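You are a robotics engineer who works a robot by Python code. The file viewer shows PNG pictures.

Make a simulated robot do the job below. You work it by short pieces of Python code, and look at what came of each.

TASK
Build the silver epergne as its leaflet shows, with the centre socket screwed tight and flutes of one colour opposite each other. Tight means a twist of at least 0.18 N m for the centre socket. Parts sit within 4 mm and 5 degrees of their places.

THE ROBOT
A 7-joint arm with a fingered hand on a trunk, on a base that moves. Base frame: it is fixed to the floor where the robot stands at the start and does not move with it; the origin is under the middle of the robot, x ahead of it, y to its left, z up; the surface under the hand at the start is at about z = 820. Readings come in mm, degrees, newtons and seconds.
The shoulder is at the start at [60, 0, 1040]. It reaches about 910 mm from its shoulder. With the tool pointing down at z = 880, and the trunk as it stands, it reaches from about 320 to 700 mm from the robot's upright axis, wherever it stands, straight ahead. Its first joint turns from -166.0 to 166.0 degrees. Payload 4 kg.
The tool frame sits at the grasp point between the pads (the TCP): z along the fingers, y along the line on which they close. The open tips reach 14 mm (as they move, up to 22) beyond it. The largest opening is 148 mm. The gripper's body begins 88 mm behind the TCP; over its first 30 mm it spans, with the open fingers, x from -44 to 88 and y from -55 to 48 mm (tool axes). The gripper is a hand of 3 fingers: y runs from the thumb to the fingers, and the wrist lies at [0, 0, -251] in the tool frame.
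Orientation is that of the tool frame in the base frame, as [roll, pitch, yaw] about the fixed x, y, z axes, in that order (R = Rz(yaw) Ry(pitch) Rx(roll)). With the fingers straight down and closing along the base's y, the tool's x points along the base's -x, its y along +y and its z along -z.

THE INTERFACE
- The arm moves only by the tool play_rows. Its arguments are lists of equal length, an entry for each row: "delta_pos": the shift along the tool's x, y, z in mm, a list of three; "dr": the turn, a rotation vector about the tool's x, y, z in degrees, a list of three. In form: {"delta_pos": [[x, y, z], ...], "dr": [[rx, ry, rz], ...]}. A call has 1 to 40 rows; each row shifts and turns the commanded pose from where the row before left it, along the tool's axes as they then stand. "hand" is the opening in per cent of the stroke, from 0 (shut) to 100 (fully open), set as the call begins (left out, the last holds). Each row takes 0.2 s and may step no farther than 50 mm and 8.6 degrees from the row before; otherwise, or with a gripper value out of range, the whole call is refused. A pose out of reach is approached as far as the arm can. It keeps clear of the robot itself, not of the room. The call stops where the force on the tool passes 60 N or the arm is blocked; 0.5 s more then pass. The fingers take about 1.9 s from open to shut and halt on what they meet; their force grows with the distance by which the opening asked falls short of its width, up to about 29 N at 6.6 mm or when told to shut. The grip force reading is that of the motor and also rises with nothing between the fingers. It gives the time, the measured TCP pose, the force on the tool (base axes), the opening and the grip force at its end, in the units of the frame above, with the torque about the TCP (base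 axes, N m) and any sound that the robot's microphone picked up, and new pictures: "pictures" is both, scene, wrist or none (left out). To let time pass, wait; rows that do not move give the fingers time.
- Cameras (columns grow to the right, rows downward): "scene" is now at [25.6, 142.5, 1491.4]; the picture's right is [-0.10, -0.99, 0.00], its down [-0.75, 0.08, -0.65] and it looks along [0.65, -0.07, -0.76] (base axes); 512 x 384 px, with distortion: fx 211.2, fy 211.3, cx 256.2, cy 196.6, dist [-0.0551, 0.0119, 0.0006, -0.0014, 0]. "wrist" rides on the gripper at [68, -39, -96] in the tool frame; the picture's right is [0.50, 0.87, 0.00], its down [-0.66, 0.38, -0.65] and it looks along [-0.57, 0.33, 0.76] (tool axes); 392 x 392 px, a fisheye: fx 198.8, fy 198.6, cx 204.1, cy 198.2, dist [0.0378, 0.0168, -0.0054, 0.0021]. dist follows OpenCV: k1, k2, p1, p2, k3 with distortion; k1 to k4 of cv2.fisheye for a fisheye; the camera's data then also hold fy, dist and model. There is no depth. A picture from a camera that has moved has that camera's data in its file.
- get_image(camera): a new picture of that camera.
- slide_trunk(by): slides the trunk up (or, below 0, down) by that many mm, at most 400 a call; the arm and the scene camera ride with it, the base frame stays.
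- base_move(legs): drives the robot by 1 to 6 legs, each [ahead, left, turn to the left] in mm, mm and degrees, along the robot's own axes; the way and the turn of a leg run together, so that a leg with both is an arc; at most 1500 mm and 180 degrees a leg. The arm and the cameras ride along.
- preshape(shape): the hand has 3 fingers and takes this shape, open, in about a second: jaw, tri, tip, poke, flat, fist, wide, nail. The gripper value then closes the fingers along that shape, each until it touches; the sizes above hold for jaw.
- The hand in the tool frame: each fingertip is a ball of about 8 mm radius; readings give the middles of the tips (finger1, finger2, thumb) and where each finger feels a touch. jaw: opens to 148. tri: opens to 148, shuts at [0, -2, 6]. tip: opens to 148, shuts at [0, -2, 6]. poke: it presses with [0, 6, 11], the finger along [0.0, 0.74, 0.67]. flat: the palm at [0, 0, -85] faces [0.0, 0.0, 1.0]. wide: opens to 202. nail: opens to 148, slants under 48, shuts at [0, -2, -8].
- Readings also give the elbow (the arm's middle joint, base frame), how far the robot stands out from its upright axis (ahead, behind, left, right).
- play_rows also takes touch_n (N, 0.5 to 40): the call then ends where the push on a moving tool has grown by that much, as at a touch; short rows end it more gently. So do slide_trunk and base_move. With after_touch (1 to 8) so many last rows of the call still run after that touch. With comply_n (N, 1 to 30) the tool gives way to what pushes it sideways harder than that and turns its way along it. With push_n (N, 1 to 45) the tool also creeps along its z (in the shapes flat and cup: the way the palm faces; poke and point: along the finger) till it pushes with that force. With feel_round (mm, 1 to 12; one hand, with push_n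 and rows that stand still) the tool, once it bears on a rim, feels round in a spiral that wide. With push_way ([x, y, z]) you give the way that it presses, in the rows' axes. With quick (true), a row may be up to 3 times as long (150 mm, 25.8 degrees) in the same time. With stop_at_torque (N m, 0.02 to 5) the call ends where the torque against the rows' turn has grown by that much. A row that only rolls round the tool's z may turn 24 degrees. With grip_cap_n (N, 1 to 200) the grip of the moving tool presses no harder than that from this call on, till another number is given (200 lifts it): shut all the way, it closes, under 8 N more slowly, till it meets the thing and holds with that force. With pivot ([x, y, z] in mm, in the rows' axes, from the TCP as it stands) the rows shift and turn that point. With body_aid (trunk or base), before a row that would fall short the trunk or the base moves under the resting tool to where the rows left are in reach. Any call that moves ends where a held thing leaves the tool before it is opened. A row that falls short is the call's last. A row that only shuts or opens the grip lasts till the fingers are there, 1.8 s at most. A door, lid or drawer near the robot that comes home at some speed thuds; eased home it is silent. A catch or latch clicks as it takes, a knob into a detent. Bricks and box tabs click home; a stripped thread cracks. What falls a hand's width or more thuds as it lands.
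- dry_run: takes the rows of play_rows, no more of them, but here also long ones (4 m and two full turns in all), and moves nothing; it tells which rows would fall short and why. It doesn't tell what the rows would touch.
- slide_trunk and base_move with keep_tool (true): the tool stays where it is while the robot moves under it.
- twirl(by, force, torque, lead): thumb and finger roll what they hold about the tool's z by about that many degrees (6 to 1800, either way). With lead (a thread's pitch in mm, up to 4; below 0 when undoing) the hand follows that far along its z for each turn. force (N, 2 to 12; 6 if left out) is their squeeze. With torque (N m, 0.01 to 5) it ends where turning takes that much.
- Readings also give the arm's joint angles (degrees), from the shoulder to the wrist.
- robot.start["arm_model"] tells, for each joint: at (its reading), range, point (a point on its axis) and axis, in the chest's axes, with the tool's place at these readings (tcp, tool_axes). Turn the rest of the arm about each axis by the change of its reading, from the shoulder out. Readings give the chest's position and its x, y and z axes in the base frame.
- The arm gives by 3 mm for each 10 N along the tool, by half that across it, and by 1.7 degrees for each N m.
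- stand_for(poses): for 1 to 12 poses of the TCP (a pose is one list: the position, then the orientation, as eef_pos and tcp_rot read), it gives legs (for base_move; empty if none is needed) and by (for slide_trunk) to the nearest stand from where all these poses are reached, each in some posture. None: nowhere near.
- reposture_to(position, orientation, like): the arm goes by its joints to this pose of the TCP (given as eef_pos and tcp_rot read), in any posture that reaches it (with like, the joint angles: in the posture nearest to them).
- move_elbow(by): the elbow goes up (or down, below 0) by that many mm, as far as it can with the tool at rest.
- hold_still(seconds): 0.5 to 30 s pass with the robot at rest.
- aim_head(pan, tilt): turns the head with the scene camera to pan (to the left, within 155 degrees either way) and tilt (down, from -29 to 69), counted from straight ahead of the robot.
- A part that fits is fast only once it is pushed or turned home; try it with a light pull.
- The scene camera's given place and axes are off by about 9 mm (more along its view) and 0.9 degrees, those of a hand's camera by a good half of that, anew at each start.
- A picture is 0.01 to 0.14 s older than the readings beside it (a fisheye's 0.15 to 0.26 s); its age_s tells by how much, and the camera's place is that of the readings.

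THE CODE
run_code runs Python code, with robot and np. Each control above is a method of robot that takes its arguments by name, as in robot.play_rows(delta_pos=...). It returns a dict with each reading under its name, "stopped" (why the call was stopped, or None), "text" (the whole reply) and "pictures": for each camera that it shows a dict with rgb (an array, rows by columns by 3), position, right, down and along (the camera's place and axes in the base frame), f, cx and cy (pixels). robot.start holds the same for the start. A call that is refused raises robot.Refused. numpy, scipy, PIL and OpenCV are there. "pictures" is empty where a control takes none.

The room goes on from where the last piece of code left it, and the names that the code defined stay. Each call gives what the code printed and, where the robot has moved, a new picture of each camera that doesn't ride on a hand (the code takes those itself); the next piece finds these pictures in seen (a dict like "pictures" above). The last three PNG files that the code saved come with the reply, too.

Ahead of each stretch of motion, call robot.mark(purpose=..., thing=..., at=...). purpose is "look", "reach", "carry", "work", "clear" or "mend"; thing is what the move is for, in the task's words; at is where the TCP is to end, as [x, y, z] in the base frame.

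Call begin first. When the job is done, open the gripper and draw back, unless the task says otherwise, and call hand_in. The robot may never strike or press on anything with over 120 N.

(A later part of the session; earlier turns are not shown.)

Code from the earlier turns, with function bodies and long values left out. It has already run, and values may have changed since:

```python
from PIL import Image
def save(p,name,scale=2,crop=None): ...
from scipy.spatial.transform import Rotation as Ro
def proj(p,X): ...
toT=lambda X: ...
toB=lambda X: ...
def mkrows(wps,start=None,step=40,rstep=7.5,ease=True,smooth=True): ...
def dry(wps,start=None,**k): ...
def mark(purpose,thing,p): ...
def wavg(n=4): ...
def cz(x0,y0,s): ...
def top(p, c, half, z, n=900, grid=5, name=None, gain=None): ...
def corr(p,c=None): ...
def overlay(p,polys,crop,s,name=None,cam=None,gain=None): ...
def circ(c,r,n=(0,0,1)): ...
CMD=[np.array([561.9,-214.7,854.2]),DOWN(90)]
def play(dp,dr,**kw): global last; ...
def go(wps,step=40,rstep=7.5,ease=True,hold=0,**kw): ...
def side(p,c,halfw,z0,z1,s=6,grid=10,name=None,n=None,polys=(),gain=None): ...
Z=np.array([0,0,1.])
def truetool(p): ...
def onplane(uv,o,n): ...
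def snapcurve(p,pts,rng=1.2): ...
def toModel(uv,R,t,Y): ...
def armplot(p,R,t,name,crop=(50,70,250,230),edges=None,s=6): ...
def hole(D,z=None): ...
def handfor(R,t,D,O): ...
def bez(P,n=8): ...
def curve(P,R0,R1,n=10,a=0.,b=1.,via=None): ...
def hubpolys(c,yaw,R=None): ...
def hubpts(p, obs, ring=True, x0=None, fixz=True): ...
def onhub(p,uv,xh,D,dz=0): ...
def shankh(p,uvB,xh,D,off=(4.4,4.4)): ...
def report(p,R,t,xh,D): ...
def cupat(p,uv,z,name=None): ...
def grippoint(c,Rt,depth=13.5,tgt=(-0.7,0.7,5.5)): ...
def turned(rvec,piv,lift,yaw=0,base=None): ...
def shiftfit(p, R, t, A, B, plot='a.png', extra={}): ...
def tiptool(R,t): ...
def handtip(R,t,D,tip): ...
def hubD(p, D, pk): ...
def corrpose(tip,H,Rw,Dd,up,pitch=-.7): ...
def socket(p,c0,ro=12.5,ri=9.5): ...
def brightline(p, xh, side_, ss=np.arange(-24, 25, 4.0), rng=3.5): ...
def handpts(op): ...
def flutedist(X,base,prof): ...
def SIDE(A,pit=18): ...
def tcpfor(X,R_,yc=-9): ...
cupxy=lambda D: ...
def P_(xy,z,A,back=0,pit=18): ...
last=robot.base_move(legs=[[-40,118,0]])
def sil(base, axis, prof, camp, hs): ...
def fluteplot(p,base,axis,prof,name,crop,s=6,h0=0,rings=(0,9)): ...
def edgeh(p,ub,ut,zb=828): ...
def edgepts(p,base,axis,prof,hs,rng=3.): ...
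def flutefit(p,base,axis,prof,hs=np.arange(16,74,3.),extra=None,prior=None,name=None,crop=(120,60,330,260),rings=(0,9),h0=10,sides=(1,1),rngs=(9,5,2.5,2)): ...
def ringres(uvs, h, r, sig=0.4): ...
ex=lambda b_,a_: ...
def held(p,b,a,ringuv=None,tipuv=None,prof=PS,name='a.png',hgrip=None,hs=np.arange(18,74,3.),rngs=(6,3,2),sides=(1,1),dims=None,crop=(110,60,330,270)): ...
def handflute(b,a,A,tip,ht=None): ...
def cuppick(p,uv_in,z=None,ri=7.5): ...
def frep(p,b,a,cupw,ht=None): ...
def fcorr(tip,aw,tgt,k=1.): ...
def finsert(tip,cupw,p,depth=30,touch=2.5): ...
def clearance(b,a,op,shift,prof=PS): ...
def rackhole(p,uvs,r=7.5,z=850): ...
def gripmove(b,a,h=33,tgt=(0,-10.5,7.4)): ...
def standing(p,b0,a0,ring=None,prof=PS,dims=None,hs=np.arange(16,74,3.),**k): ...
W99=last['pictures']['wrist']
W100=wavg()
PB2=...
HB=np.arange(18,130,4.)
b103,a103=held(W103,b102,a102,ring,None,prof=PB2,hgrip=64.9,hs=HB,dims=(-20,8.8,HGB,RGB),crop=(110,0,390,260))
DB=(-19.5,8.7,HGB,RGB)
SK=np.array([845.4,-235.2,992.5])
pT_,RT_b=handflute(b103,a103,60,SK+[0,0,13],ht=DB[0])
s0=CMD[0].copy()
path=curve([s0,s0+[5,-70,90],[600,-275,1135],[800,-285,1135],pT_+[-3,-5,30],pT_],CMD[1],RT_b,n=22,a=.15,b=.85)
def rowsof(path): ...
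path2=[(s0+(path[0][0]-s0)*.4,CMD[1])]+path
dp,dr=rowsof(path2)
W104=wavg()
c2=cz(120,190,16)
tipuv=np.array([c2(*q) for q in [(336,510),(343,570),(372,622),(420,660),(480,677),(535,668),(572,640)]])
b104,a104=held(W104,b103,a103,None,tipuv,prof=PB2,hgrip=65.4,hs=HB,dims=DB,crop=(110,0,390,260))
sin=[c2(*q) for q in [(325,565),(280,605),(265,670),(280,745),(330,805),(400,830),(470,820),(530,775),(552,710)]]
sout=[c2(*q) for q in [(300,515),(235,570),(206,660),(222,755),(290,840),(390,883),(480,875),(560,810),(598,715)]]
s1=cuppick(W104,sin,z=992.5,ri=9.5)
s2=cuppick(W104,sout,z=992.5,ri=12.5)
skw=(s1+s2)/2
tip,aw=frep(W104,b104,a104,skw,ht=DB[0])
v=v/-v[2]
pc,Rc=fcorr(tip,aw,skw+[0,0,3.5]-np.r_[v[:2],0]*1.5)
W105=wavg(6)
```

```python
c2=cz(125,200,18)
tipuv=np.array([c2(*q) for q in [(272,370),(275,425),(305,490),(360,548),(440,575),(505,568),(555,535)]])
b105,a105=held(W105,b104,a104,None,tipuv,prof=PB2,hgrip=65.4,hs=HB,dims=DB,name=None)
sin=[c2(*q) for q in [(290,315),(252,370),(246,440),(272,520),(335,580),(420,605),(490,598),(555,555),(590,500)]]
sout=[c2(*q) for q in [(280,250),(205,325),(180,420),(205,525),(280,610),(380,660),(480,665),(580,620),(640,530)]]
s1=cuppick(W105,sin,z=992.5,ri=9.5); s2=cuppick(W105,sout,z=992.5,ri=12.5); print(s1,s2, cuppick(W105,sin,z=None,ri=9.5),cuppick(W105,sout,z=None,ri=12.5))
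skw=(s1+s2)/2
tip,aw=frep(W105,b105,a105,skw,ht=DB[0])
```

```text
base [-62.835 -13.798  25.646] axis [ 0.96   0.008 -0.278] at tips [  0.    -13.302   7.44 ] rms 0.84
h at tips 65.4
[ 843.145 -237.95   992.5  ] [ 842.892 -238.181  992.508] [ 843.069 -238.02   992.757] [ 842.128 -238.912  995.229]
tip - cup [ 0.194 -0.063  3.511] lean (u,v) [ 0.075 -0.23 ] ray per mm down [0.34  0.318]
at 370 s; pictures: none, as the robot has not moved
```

```python
finsert(tip,skw,W105,depth=33,touch=3)
W106=wavg(6)
overlay(W106,[],(120,180,190,250),14,'b.png',gain=.7)
overlay(W106,[],(0,0,392,392),3,'a.png',gain=.7)
```

```text
t 374.5 stopped: stopped in row 19: the force on the tool changed by as much as was asked; the commanded pose now lies on the row's line, as far along as the tool got | pT [ 852.226 -249.777 1052.5  ] z [0.484, 0.83, -0.277] yaw -30.2 | F_T [0.314 0.319 0.8  ] M [0.02, 0.03, 0.0] gap 29.2 grip 11.1
    {'shape': 'jaw', 'fingertips': [[4.2, 5.2, 4.3], [-9.3, 4.1, 3.2], [-0.3, -32.7, 5.3]], 'touch': [[4.4, 0.9, 4.5], [-5.5, 1.1, 6.0], [-0.3, -27.9, 5.9]], 'joint angles': [93.9, 66.7, 72.9, 124.5, 11.1, -51.8, 21.2], "joints allow a turn about the tool's z of": [210.0, -360.0], 'stopped in row 19': "the force on the tool changed by as much as was asked; the commanded pose now lies on the row's line, as far along as the tool got"}
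    cmd [ 851.522 -250.685 1046.081] meas-cmd [-0.011  0.869  6.821] [-0.27, -0.14, -0.16]
    resynced
went [ -0.088  -0.374 -30.858] depth about 27.3
at 375 s; pictures: scene, b.png, a.png
```

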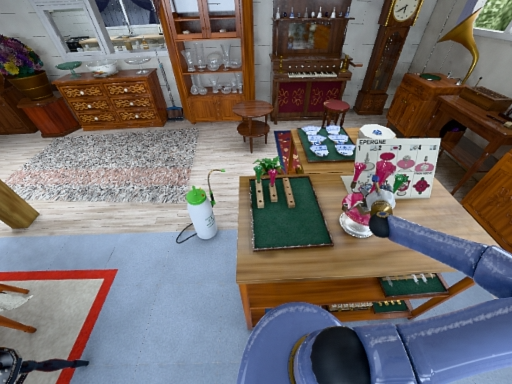

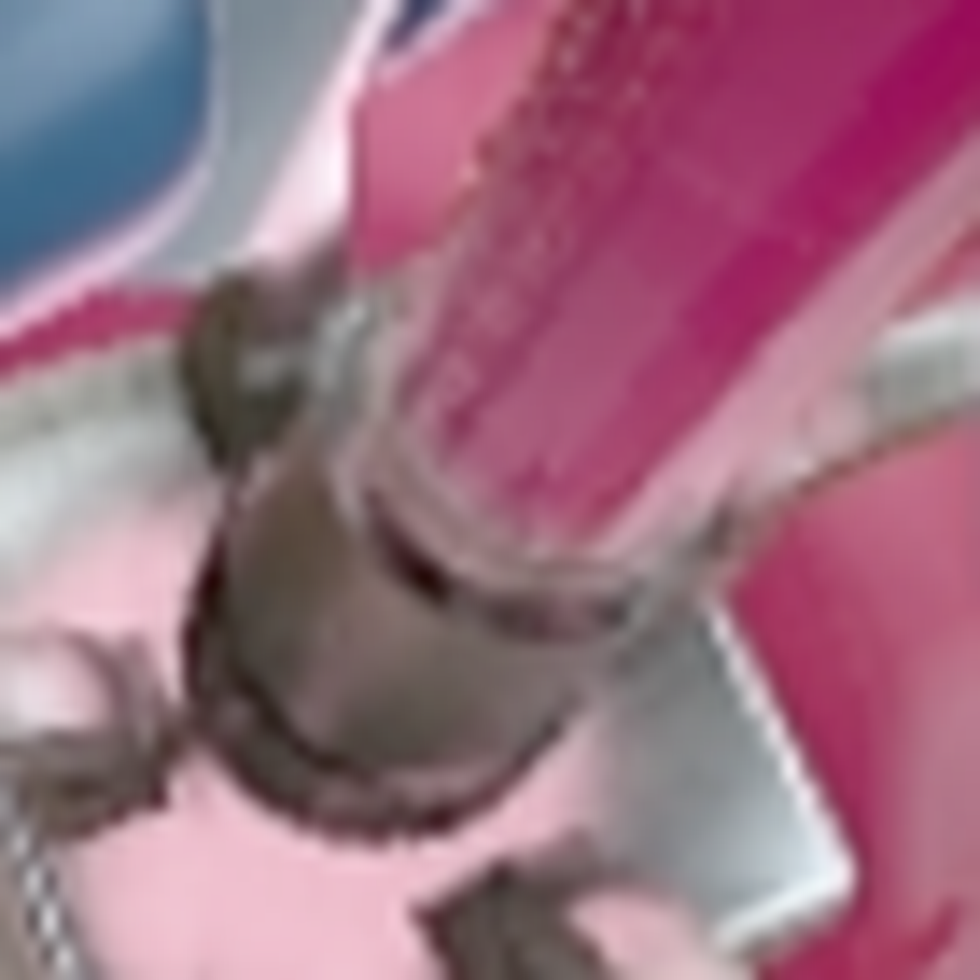

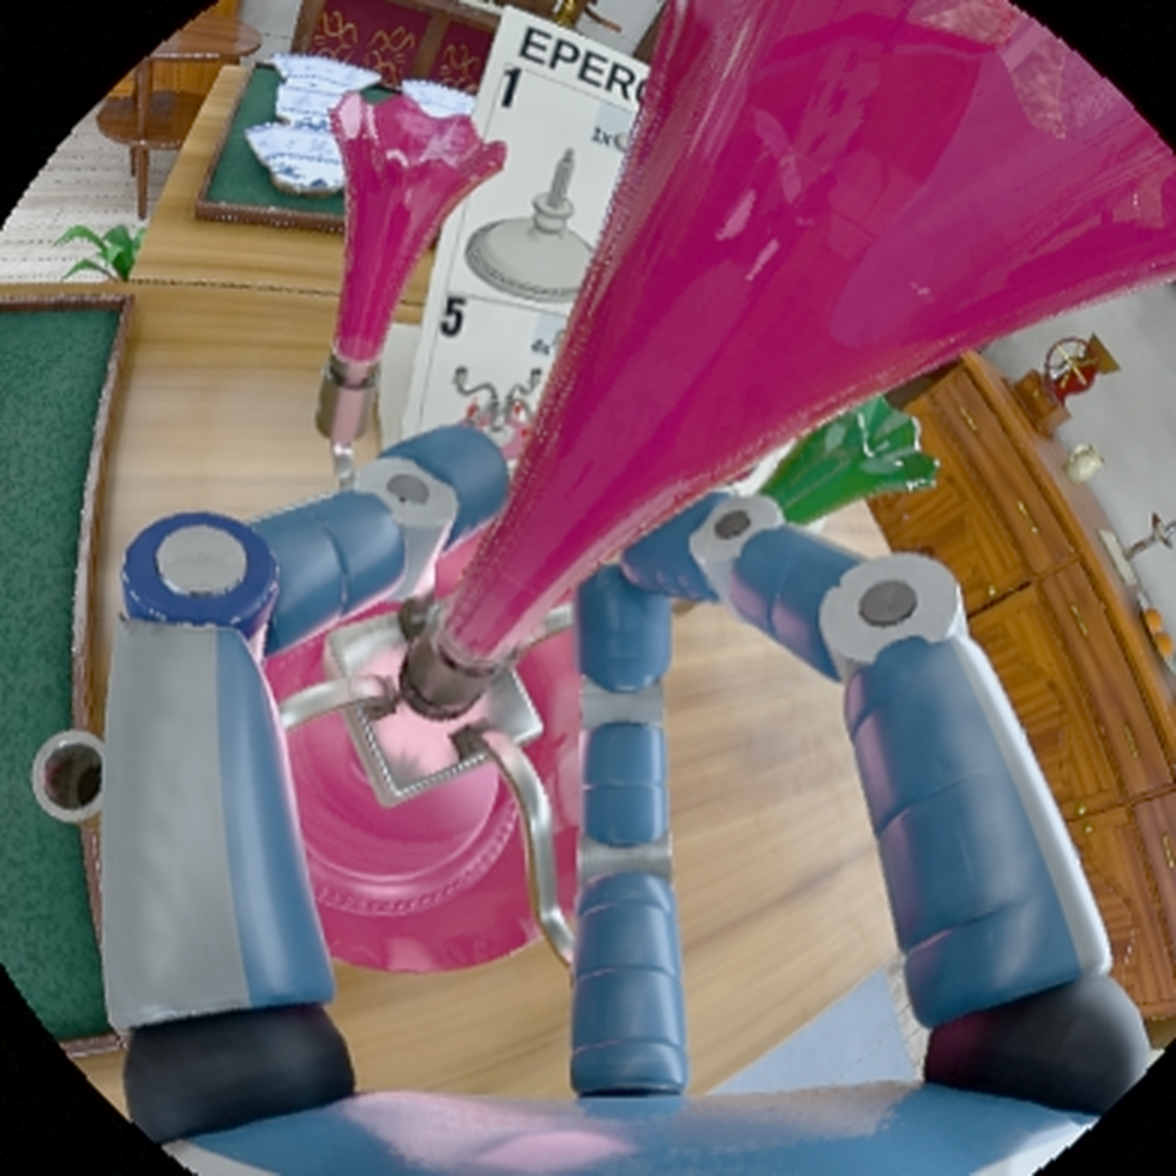

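```python
top(W100,(490,-10),120,850,n=900,grid=20,name='a.png',gain=.7)
p0,R0=CMD[0].copy(),CMD[1].copy()
pr=p0+R0@[-3,0,-58]
RS=SIDE(90,19)
G2=tcpfor([485,26,884],RS,-10.5)+[1,0,1]-RS[:,2]*1.5
PRE=G2-RS[:,2]*58
path=curve([pr,pr+[-35,-30,18],[620,-290,1085],[497,-170,990],PRE],R0,RS,n=14,a=.1,b=.85)
for q,_ in path: print(np.round(q))
d=dry([(pr,R0)]+path,start=CMD,step=45)
for F in handpts(36):
    X=np.array([G2+RS@c_-[0,0,r] for c_,r in F]); i=X[:,2].argmin(); print(X[i])
```

```text
[ 809. -305. 1071.]
[ 789. -307. 1073.]
[ 763. -305. 1074.]
[ 734. -299. 1072.]
[ 702. -288. 1067.]
[ 669. -273. 1060.]
[ 636. -254. 1049.]
[ 605. -232. 1035.]
[ 575. -206. 1018.]
[ 549. -176.  999.]
[ 527. -144.  977.]
[ 511. -110.  954.]
[500. -73. 930.]
[496. -35. 906.]
14 rows: every row is in reach
fingertips at the last pose, as now bent (base frame): [[486.0, 126.0, 910.0], [487.0, 120.0, 897.0], [450.0, 114.0, 905.0]]
[513.942  34.606 905.987]
[521.615  -8.018 841.207]
[461.808  24.771 877.423]
at 375 s; pictures: scene, a.png
```

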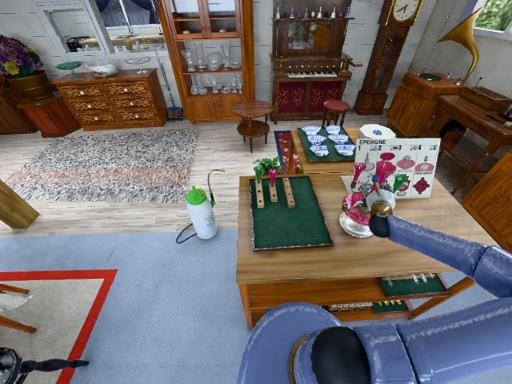

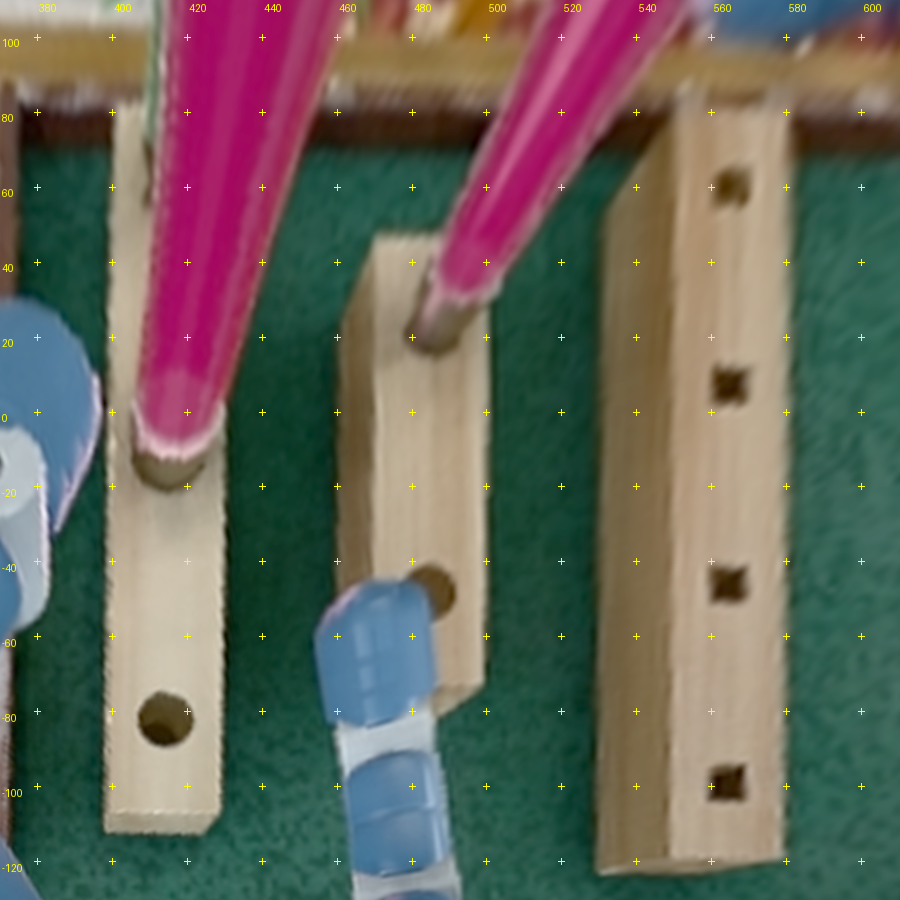

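```python
mark('clear','big red flute',pr)
dp,dr=mkrows([(p0+R0@[-2,0,-12],R0),(pr,R0)],start=CMD,step=13)
play([[0,0,0]]*4+dp,[[0,0,0]]*4+dr,hand=42,pictures='wrist')
W107=last['pictures']['wrist']; save(W107,'b.png',3)
mark('reach','red flute',PRE)
go(path,step=45,hand=36,hold=1,pictures='none')
print('elbow',toT(last['elbow']))
W108=wavg(); save(W108,'a.png',2)
q=proj(corr(W108),toB(np.array([485,24,850.]))); x0,y0=int(q[0]-22),int(q[1]-28); print(x0,y0)
overlay(W108,[],(x0,y0,x0+50,y0+50),18,'c.png',gain=.7)
```

```text
t 378.5 stopped: None | pT [ 823.07  -300.027 1066.2  ] z [0.482, 0.831, -0.277] yaw -30.1 | F_T [-0.535 -0.352  0.3  ] M [0.0, 0.04, 0.0] gap 62.7 grip 0.1
    {'shape': 'jaw', 'fingertips': [[33.5, 19.0, 5.6], [-33.5, 19.7, 6.0], [0.3, -38.6, 6.5]], 'joint angles': [101.4, 62.7, 76.2, 135.9, 11.4, -55.4, 23.5], "joints allow a turn about the tool's z of": [210.0, -360.0]}
    cmd [ 823.029 -298.692 1066.051] meas-cmd [ 0.433 -1.386  0.266] [-0.04, -0.02, -0.02]
t 381.5 stopped: None | pT [493.392 -37.397 905.8  ] z [-0.0, 0.946, -0.326] yaw 0.0 | F_T [-0.124 -0.38  -0.1  ] M [0.01, -0.0, 0.04] gap 53.4 grip 0.1
    {'shape': 'jaw', 'fingertips': [[29.9, 17.3, 5.6], [-30.2, 17.5, 5.9], [-0.2, -35.0, 6.0]], 'joint angles': [41.1, 86.9, 62.3, 94.6, 2.7, -48.8, 20.8], "joints allow a turn about the tool's z of": [190.0, -360.0]}
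    cmd [496.5   -35.459 906.162] meas-cmd [-2.236 -2.309 -0.513] [-0.03, 0.02, -0.05]
elbow [ 700.015 -478.117 1139.1  ]
157 128
at 382 s; pictures: scene, b.png, a.png, c.png
```

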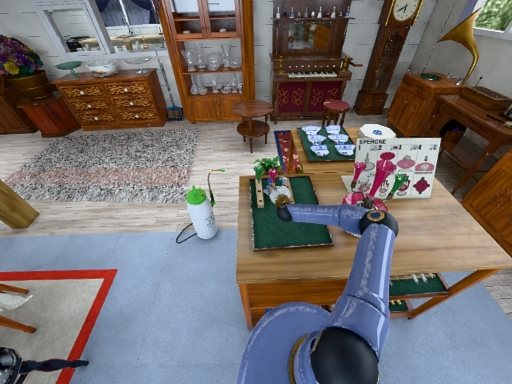

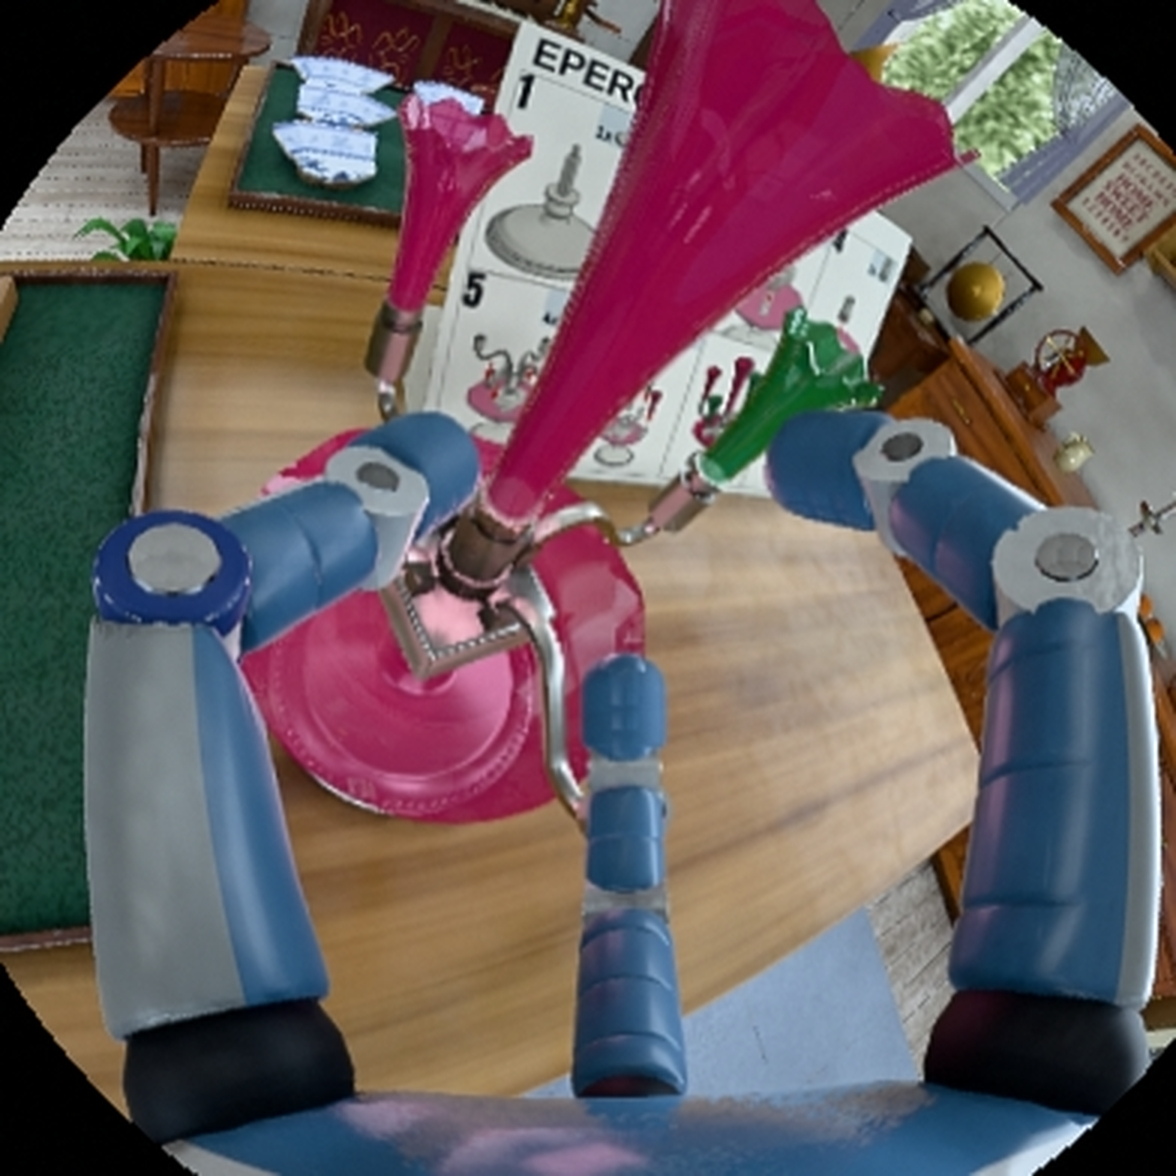

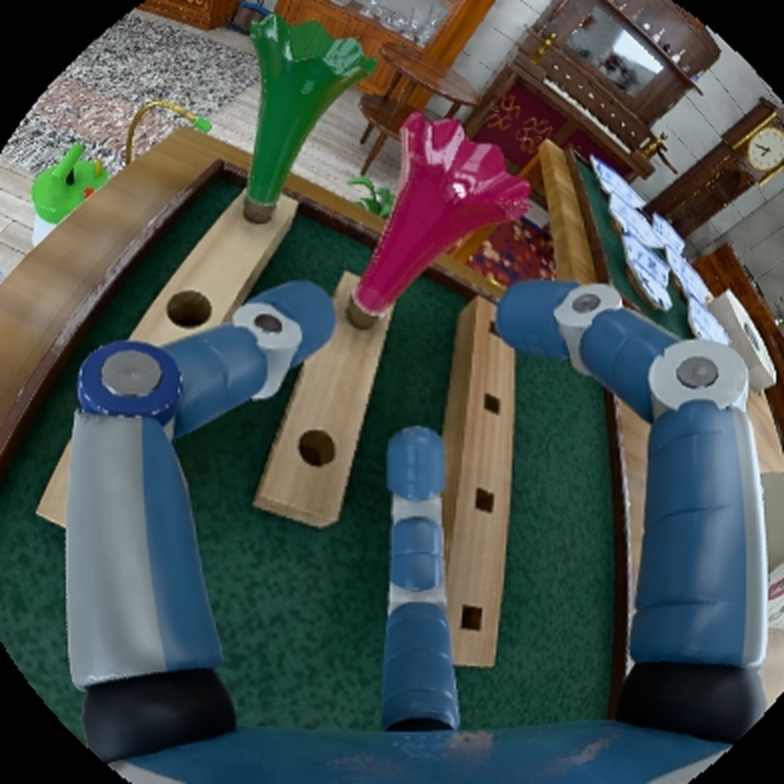

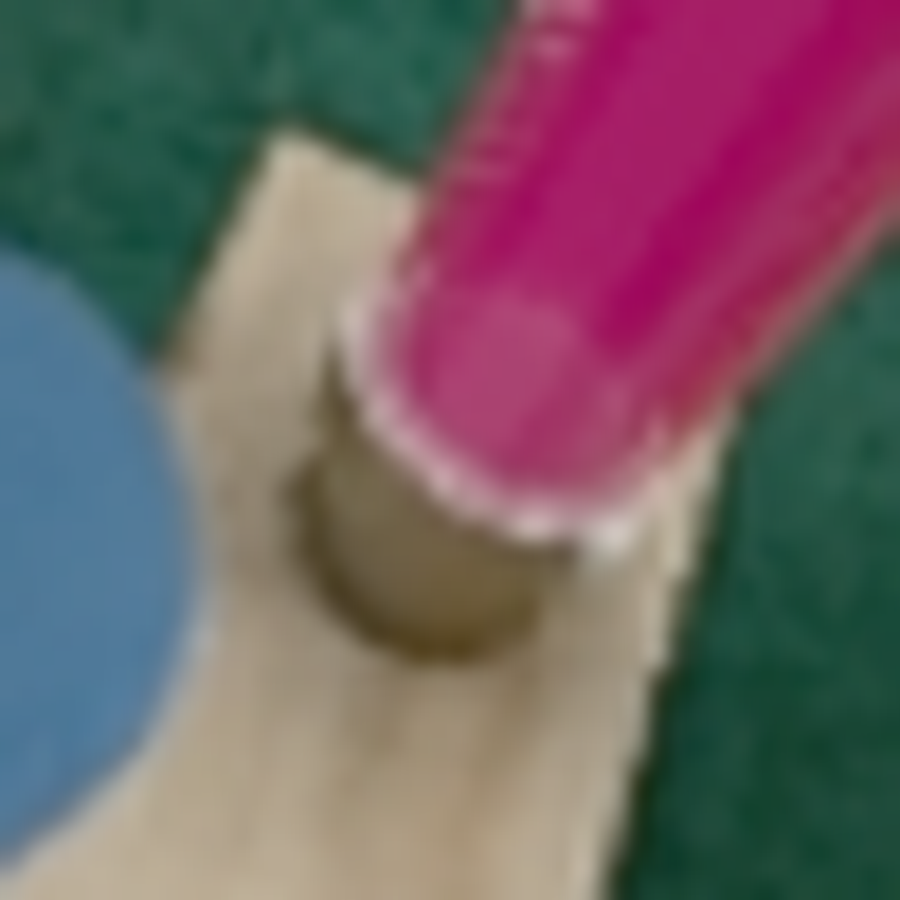

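```python
c1=cz(157,128,18)
h2=rackhole(W108,[c1(*q) for q in [(290,485),(295,545),(325,605),(380,650),(450,668),(505,652),(540,610)]],r=7.5)
P,Rt=truetool(W108); b108=Rt.T@(h2-P); a108=Rt.T@Z
bb,aa=standing(W108,b108,a108,crop=(150,40,290,180))
print(b108+33*a108,bb+33*aa)
dl=gripmove(b108,a108); print(dl,[clearance(b108,a108,36,dl*s) for s in (.5,.7,.85,1)])
overlay(W107,[],(135,150,195,210),15,'b.png',gain=.6)
```

```text
hole [486.154  22.717] [ 0.2 -0.3 -0.1  0.1  0.1 -0.1 -0.1]
base [-31.934  -9.999  77.375] axis [ 0.946  0.008 -0.323] at tips [ 0.    -9.745 66.457] rms 0.87
lean [0.486 0.084]
[-0.912 -9.877 66.858] [-0.71  -9.751 66.7  ]
[-0.912  0.623 59.458] [[np.float64(8.8), np.float64(31.5), np.float64(19.9)], [np.float64(5.6), np.float64(23.1), np.float64(12.6)], [np.float64(5.4), np.float64(17.8), np.float64(8.6)], [np.float64(5.5), np.float64(14.0), np.float64(6.8)]]
at 382 s; pictures: a.png, b.png
```

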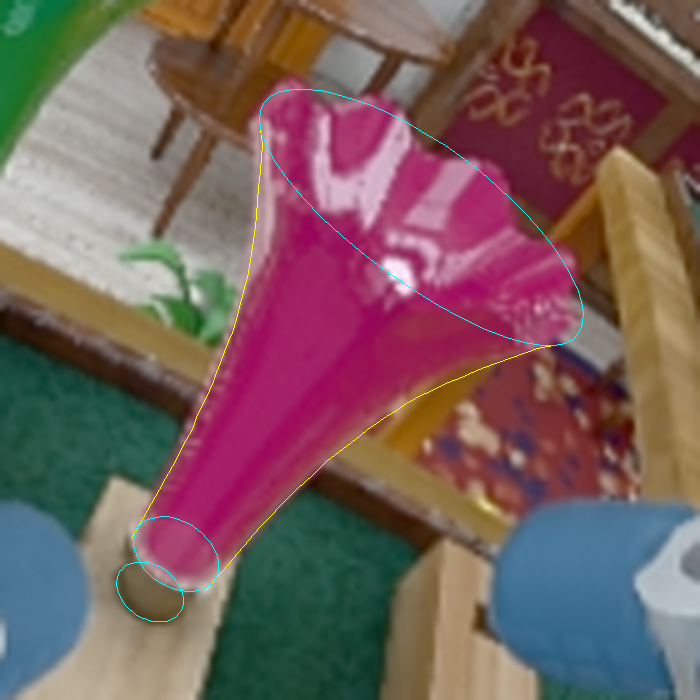

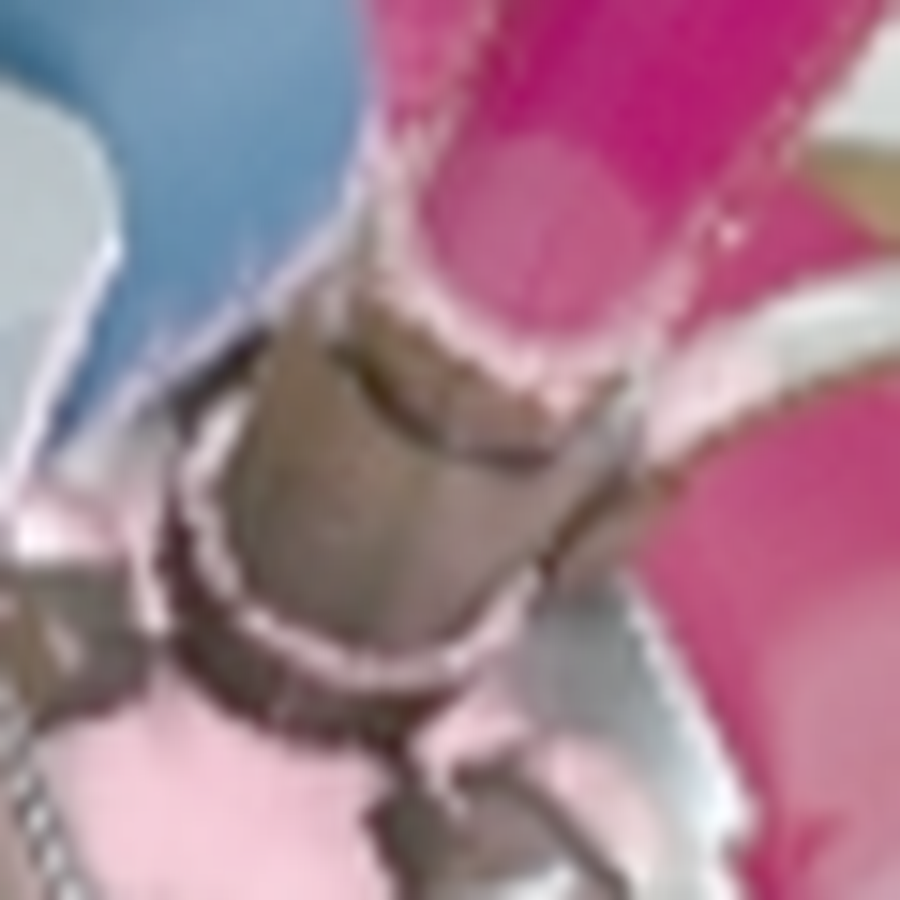

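```python
ims=[side(W107,c_,25,945,1025,s=10,grid=10,gain=.6) for c_ in [(844,-237),(826,-131),(951.5,-218.5)]]
I=Image.new('RGB',(1500,800)); [I.paste(im,(500*i,0)) for i,im in enumerate(ims)]; I.save('a.png')
ims=[side(W99,c_,25,945,1025,s=10,grid=10,gain=.6) for c_ in [(844,-237),(826,-131),(951.5,-218.5)]]
I=Image.new('RGB',(1500,800)); [I.paste(im,(500*i,0)) for i,im in enumerate(ims)]; I.save('b.png')
```

```text
at 382 s; pictures: a.png, b.png
```

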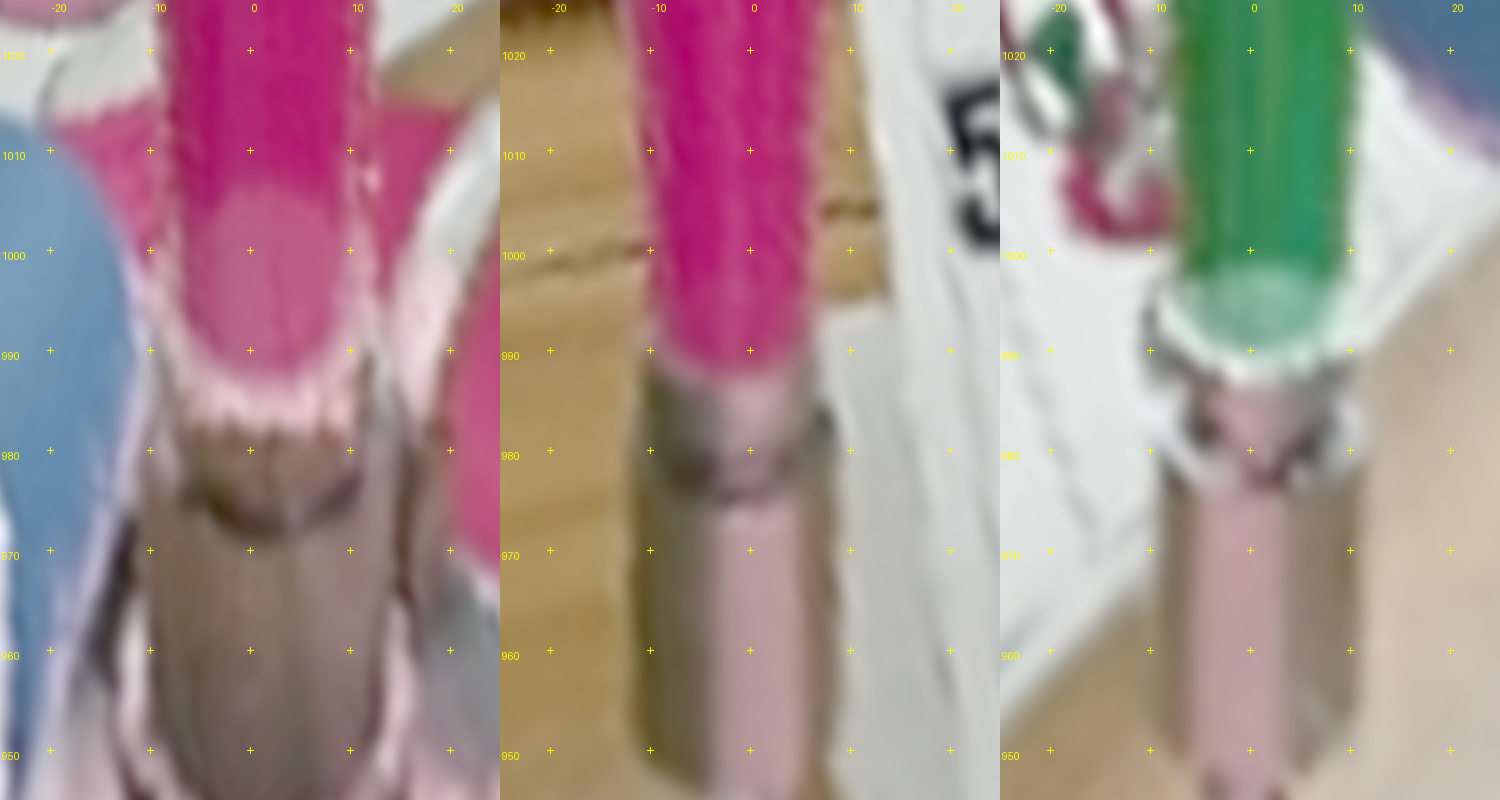

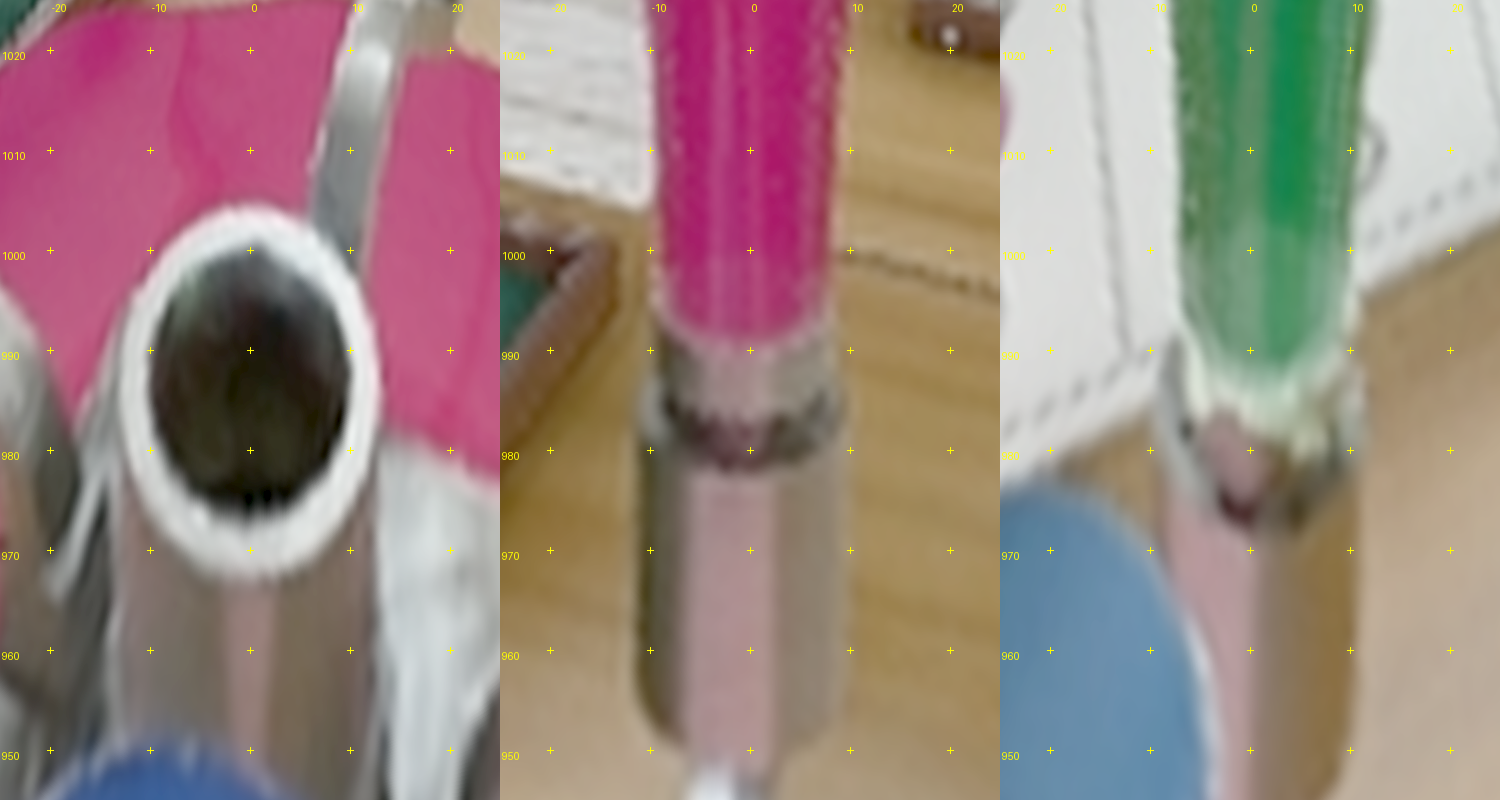

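```python
pG=CMD[0]+CMD[1]@dl
mark('reach','red flute',pG)
go([(CMD[0]+CMD[1]@(dl*[1,1,.35]),CMD[1]),(pG,CMD[1])],step=10,touch_n=3,pictures='none')
W109=wavg()
q=proj(corr(W109),toB(h2)); x0,y0=int(q[0]-22),int(q[1]-32); print(x0,y0)
overlay(W109,[],(x0,y0,x0+55,y0+55),16,'b.png',gain=.7)
overlay(W109,[],(60,30,390,330),3,'a.png',gain=.7)
```

```text
t 384.3 stopped: None | pT [496.902  20.975 886.1  ] z [0.002, 0.946, -0.326] yaw -0.1 | F_T [-0.126 -0.064  0.1  ] M [0.01, 0.03, -0.01] gap 53.4 grip 0.1
    {'shape': 'jaw', 'fingertips': [[29.9, 17.3, 5.6], [-30.2, 17.5, 5.9], [-0.2, -35.0, 6.0]], 'joint angles': [33.9, 91.1, 62.2, 76.9, 2.7, -39.4, 20.2], "joints allow a turn about the tool's z of": [190.0, -360.0]}
    cmd [497.123  20.463 885.942] meas-cmd [-0.004 -0.102  0.355] [-0.01, 0.03, -0.07]
148 168
at 384 s; pictures: scene, b.png, a.png
```

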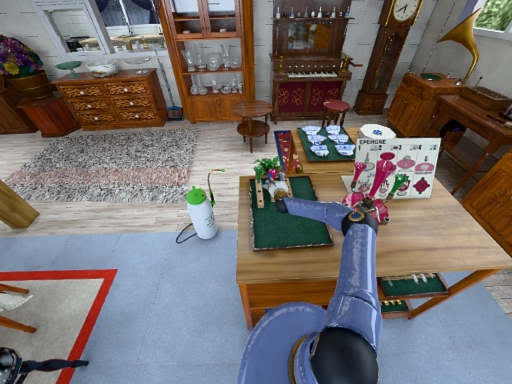

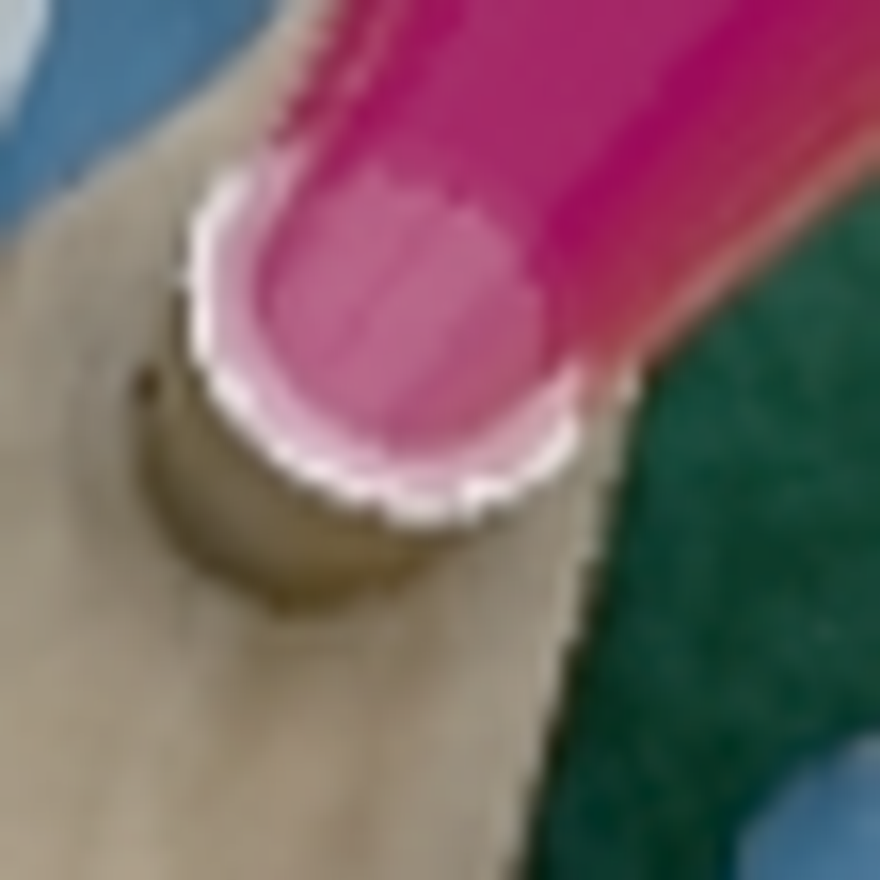

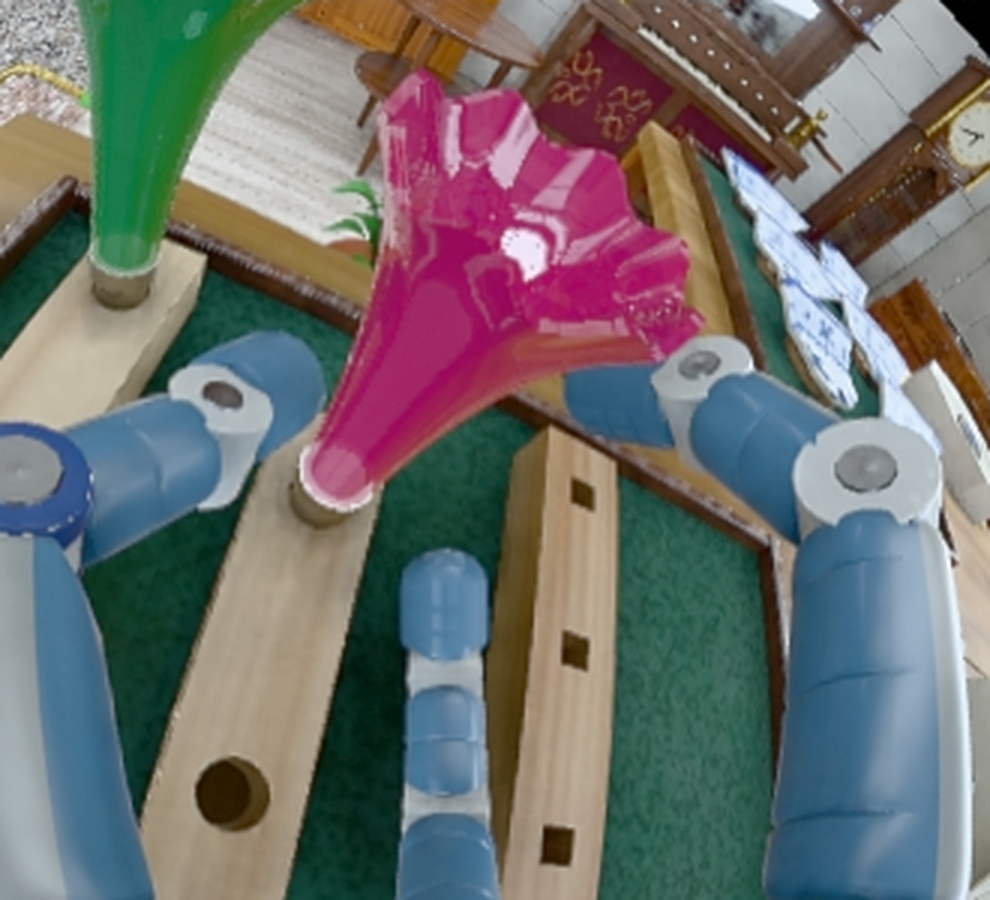

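```python
c1=cz(148,168,16)
h2b=rackhole(W109,[c1(*q) for q in [(135,385),(132,450),(160,530),(225,588),(300,618),(365,605),(425,560)]],r=7.5)
ring=np.array([c1(*q) for q in [(240,165),(195,225),(183,290),(200,380),(260,455),(340,505),(430,527),(510,505),(570,455)]])
P,Rt=truetool(W109); b109=Rt.T@(h2b-P); a109=Rt.T@Z
bb,aa=standing(W109,b109,a109,ring=ring,crop=(140,40,320,220))
print(b109+33*a109,bb+33*aa)
```

```text
hole [481.699  24.654] [ 0.2 -0.1 -0.1 -0.1  0.2  0.   0. ]
base [-30.936 -14.759  17.599] axis [ 0.94  -0.008 -0.342] at tips [ -0.    -15.007   6.354] rms 0.79
lean [-0.347 -1.01 ]
[ -0.338 -15.125   6.311] [  0.078 -15.007   6.326]
at 384 s; pictures: a.png
```

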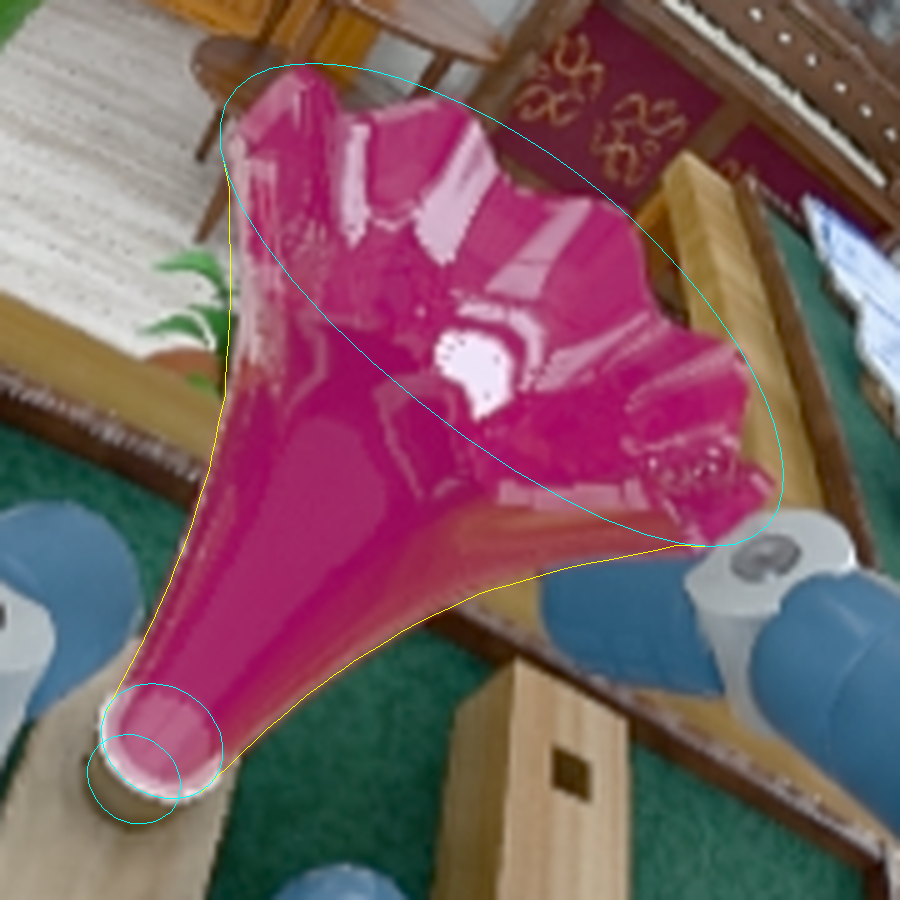

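```python
mark('reach','red flute',CMD[0]+CMD[1]@[0,-4.6,-1])
play([[0,-3,-.7],[0,-1.6,-.3]],[[0,0,0]]*2,pictures='none')
W110=wavg()
bb,aa=standing(W110,b109+[0,4.6,1],a109,crop=(140,40,320,220)); print(bb+33*aa)
overlay(W110,[],(148,168,203,223),16,'b.png',gain=.7)
```

```text
t 384.9 stopped: None | pT [490.62   19.441 885.6  ] z [0.002, 0.946, -0.326] yaw -0.1 | F_T [-0.19   0.062  0.4  ] M [0.01, 0.01, 0.01] gap 53.4 grip 0.1
    {'shape': 'jaw', 'fingertips': [[29.9, 17.3, 5.6], [-30.2, 17.5, 5.9], [-0.2, -35.0, 6.0]], 'joint angles': [33.5, 91.2, 62.2, 77.0, 2.8, -40.0, 20.3], "joints allow a turn about the tool's z of": [190.0, -360.0]}
    cmd [492.523  19.517 886.267] meas-cmd [-0.513 -0.222 -0.592] [0.01, 0.06, -0.13]
base [-31.878 -10.224  15.545] axis [ 0.948 -0.002 -0.319] at tips [  0.    -10.281   4.831] rms 0.76
lean [-0.082  0.289]
[ -0.597 -10.28    5.031]
at 385 s; pictures: scene, a.png, b.png
```

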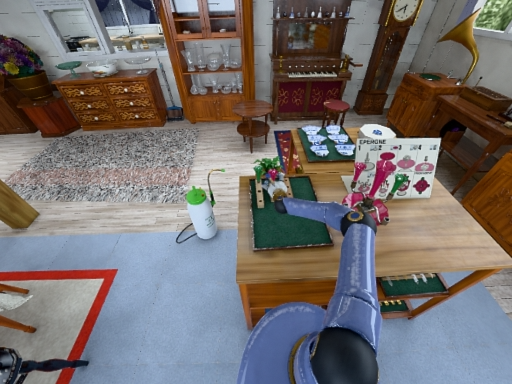

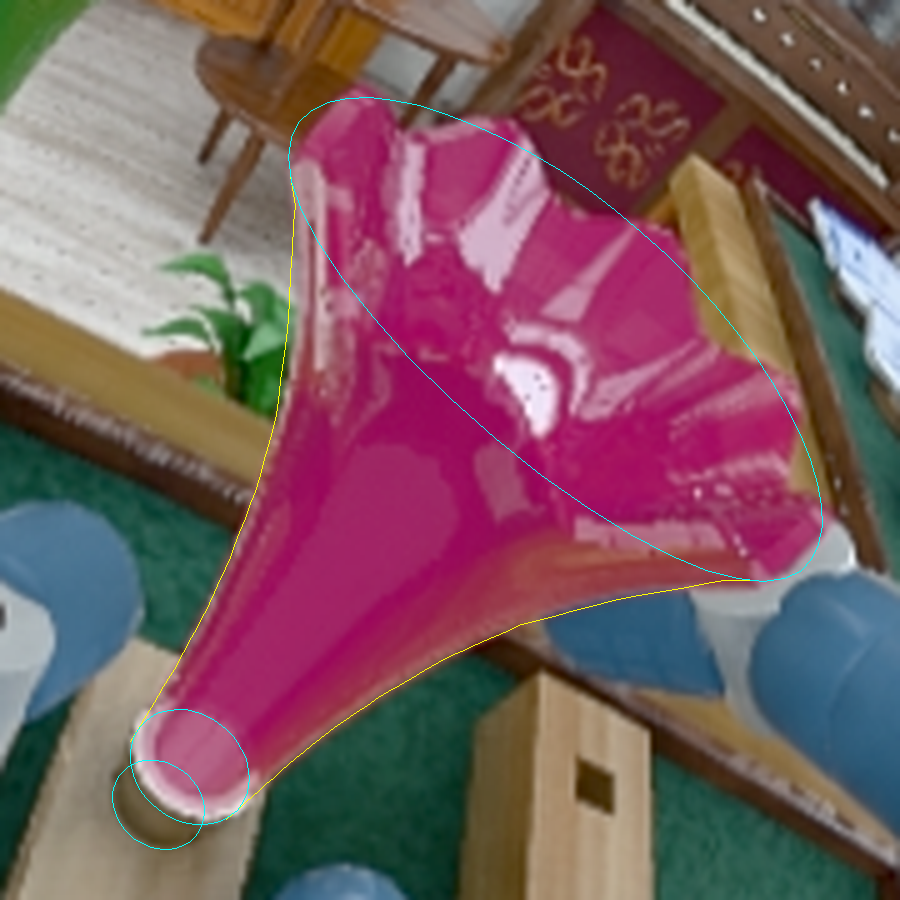

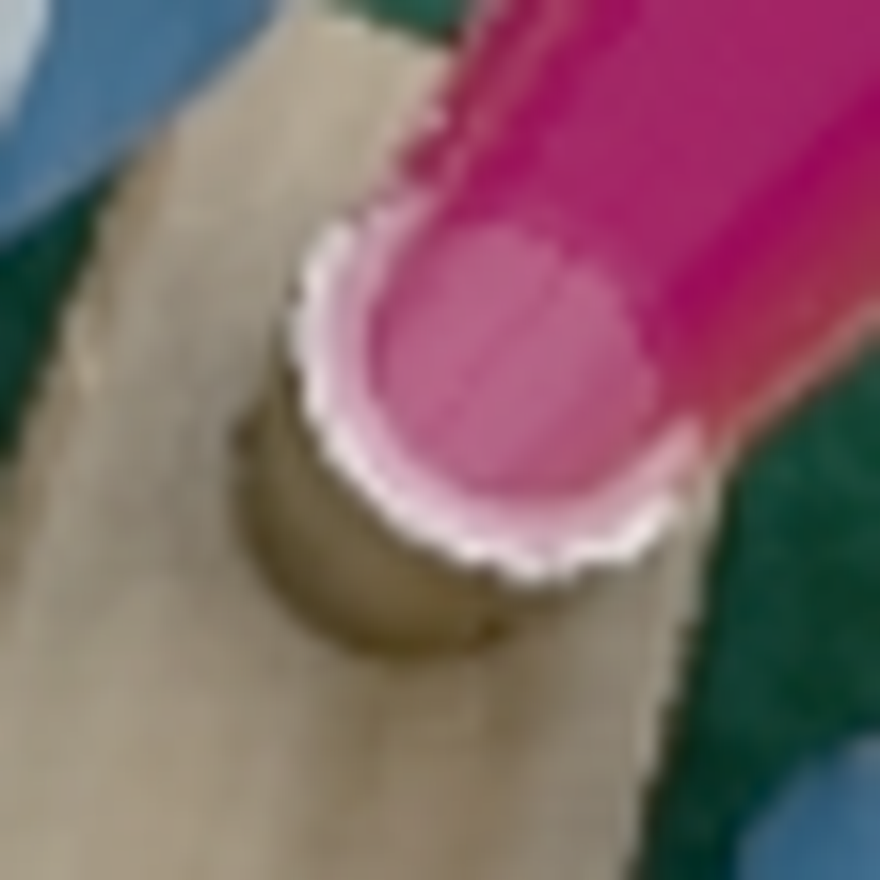

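```python
c1=cz(148,168,16)
h2c=rackhole(W110,[c1(*q) for q in [(232,435),(230,500),(258,575),(320,635),(400,662),(470,652),(515,625)]],r=7.5)
ring=np.array([c1(*q) for q in [(345,218),(303,270),(290,335),(305,430),(365,510),(450,560),(540,585),(620,565),(675,520)]])
P,Rt=truetool(W110); b110=Rt.T@(h2c-P); a110=Rt.T@Z
bb,aa=standing(W110,b110,a110,ring=ring,crop=(140,40,320,220))
print(b110+33*a110,bb+33*aa)
```

```text
hole [482.54  24.22] [ 0.3  0.  -0.1 -0.1 -0.   0.1  0.3]
base [-30.768  -9.956  16.432] axis [ 0.941 -0.004 -0.337] at tips [  0.    -10.076   5.404] rms 0.79
lean [-0.198 -0.852]
[ -0.582 -10.127   6.079] [  0.296 -10.078   5.298]
at 385 s; pictures: a.png
```

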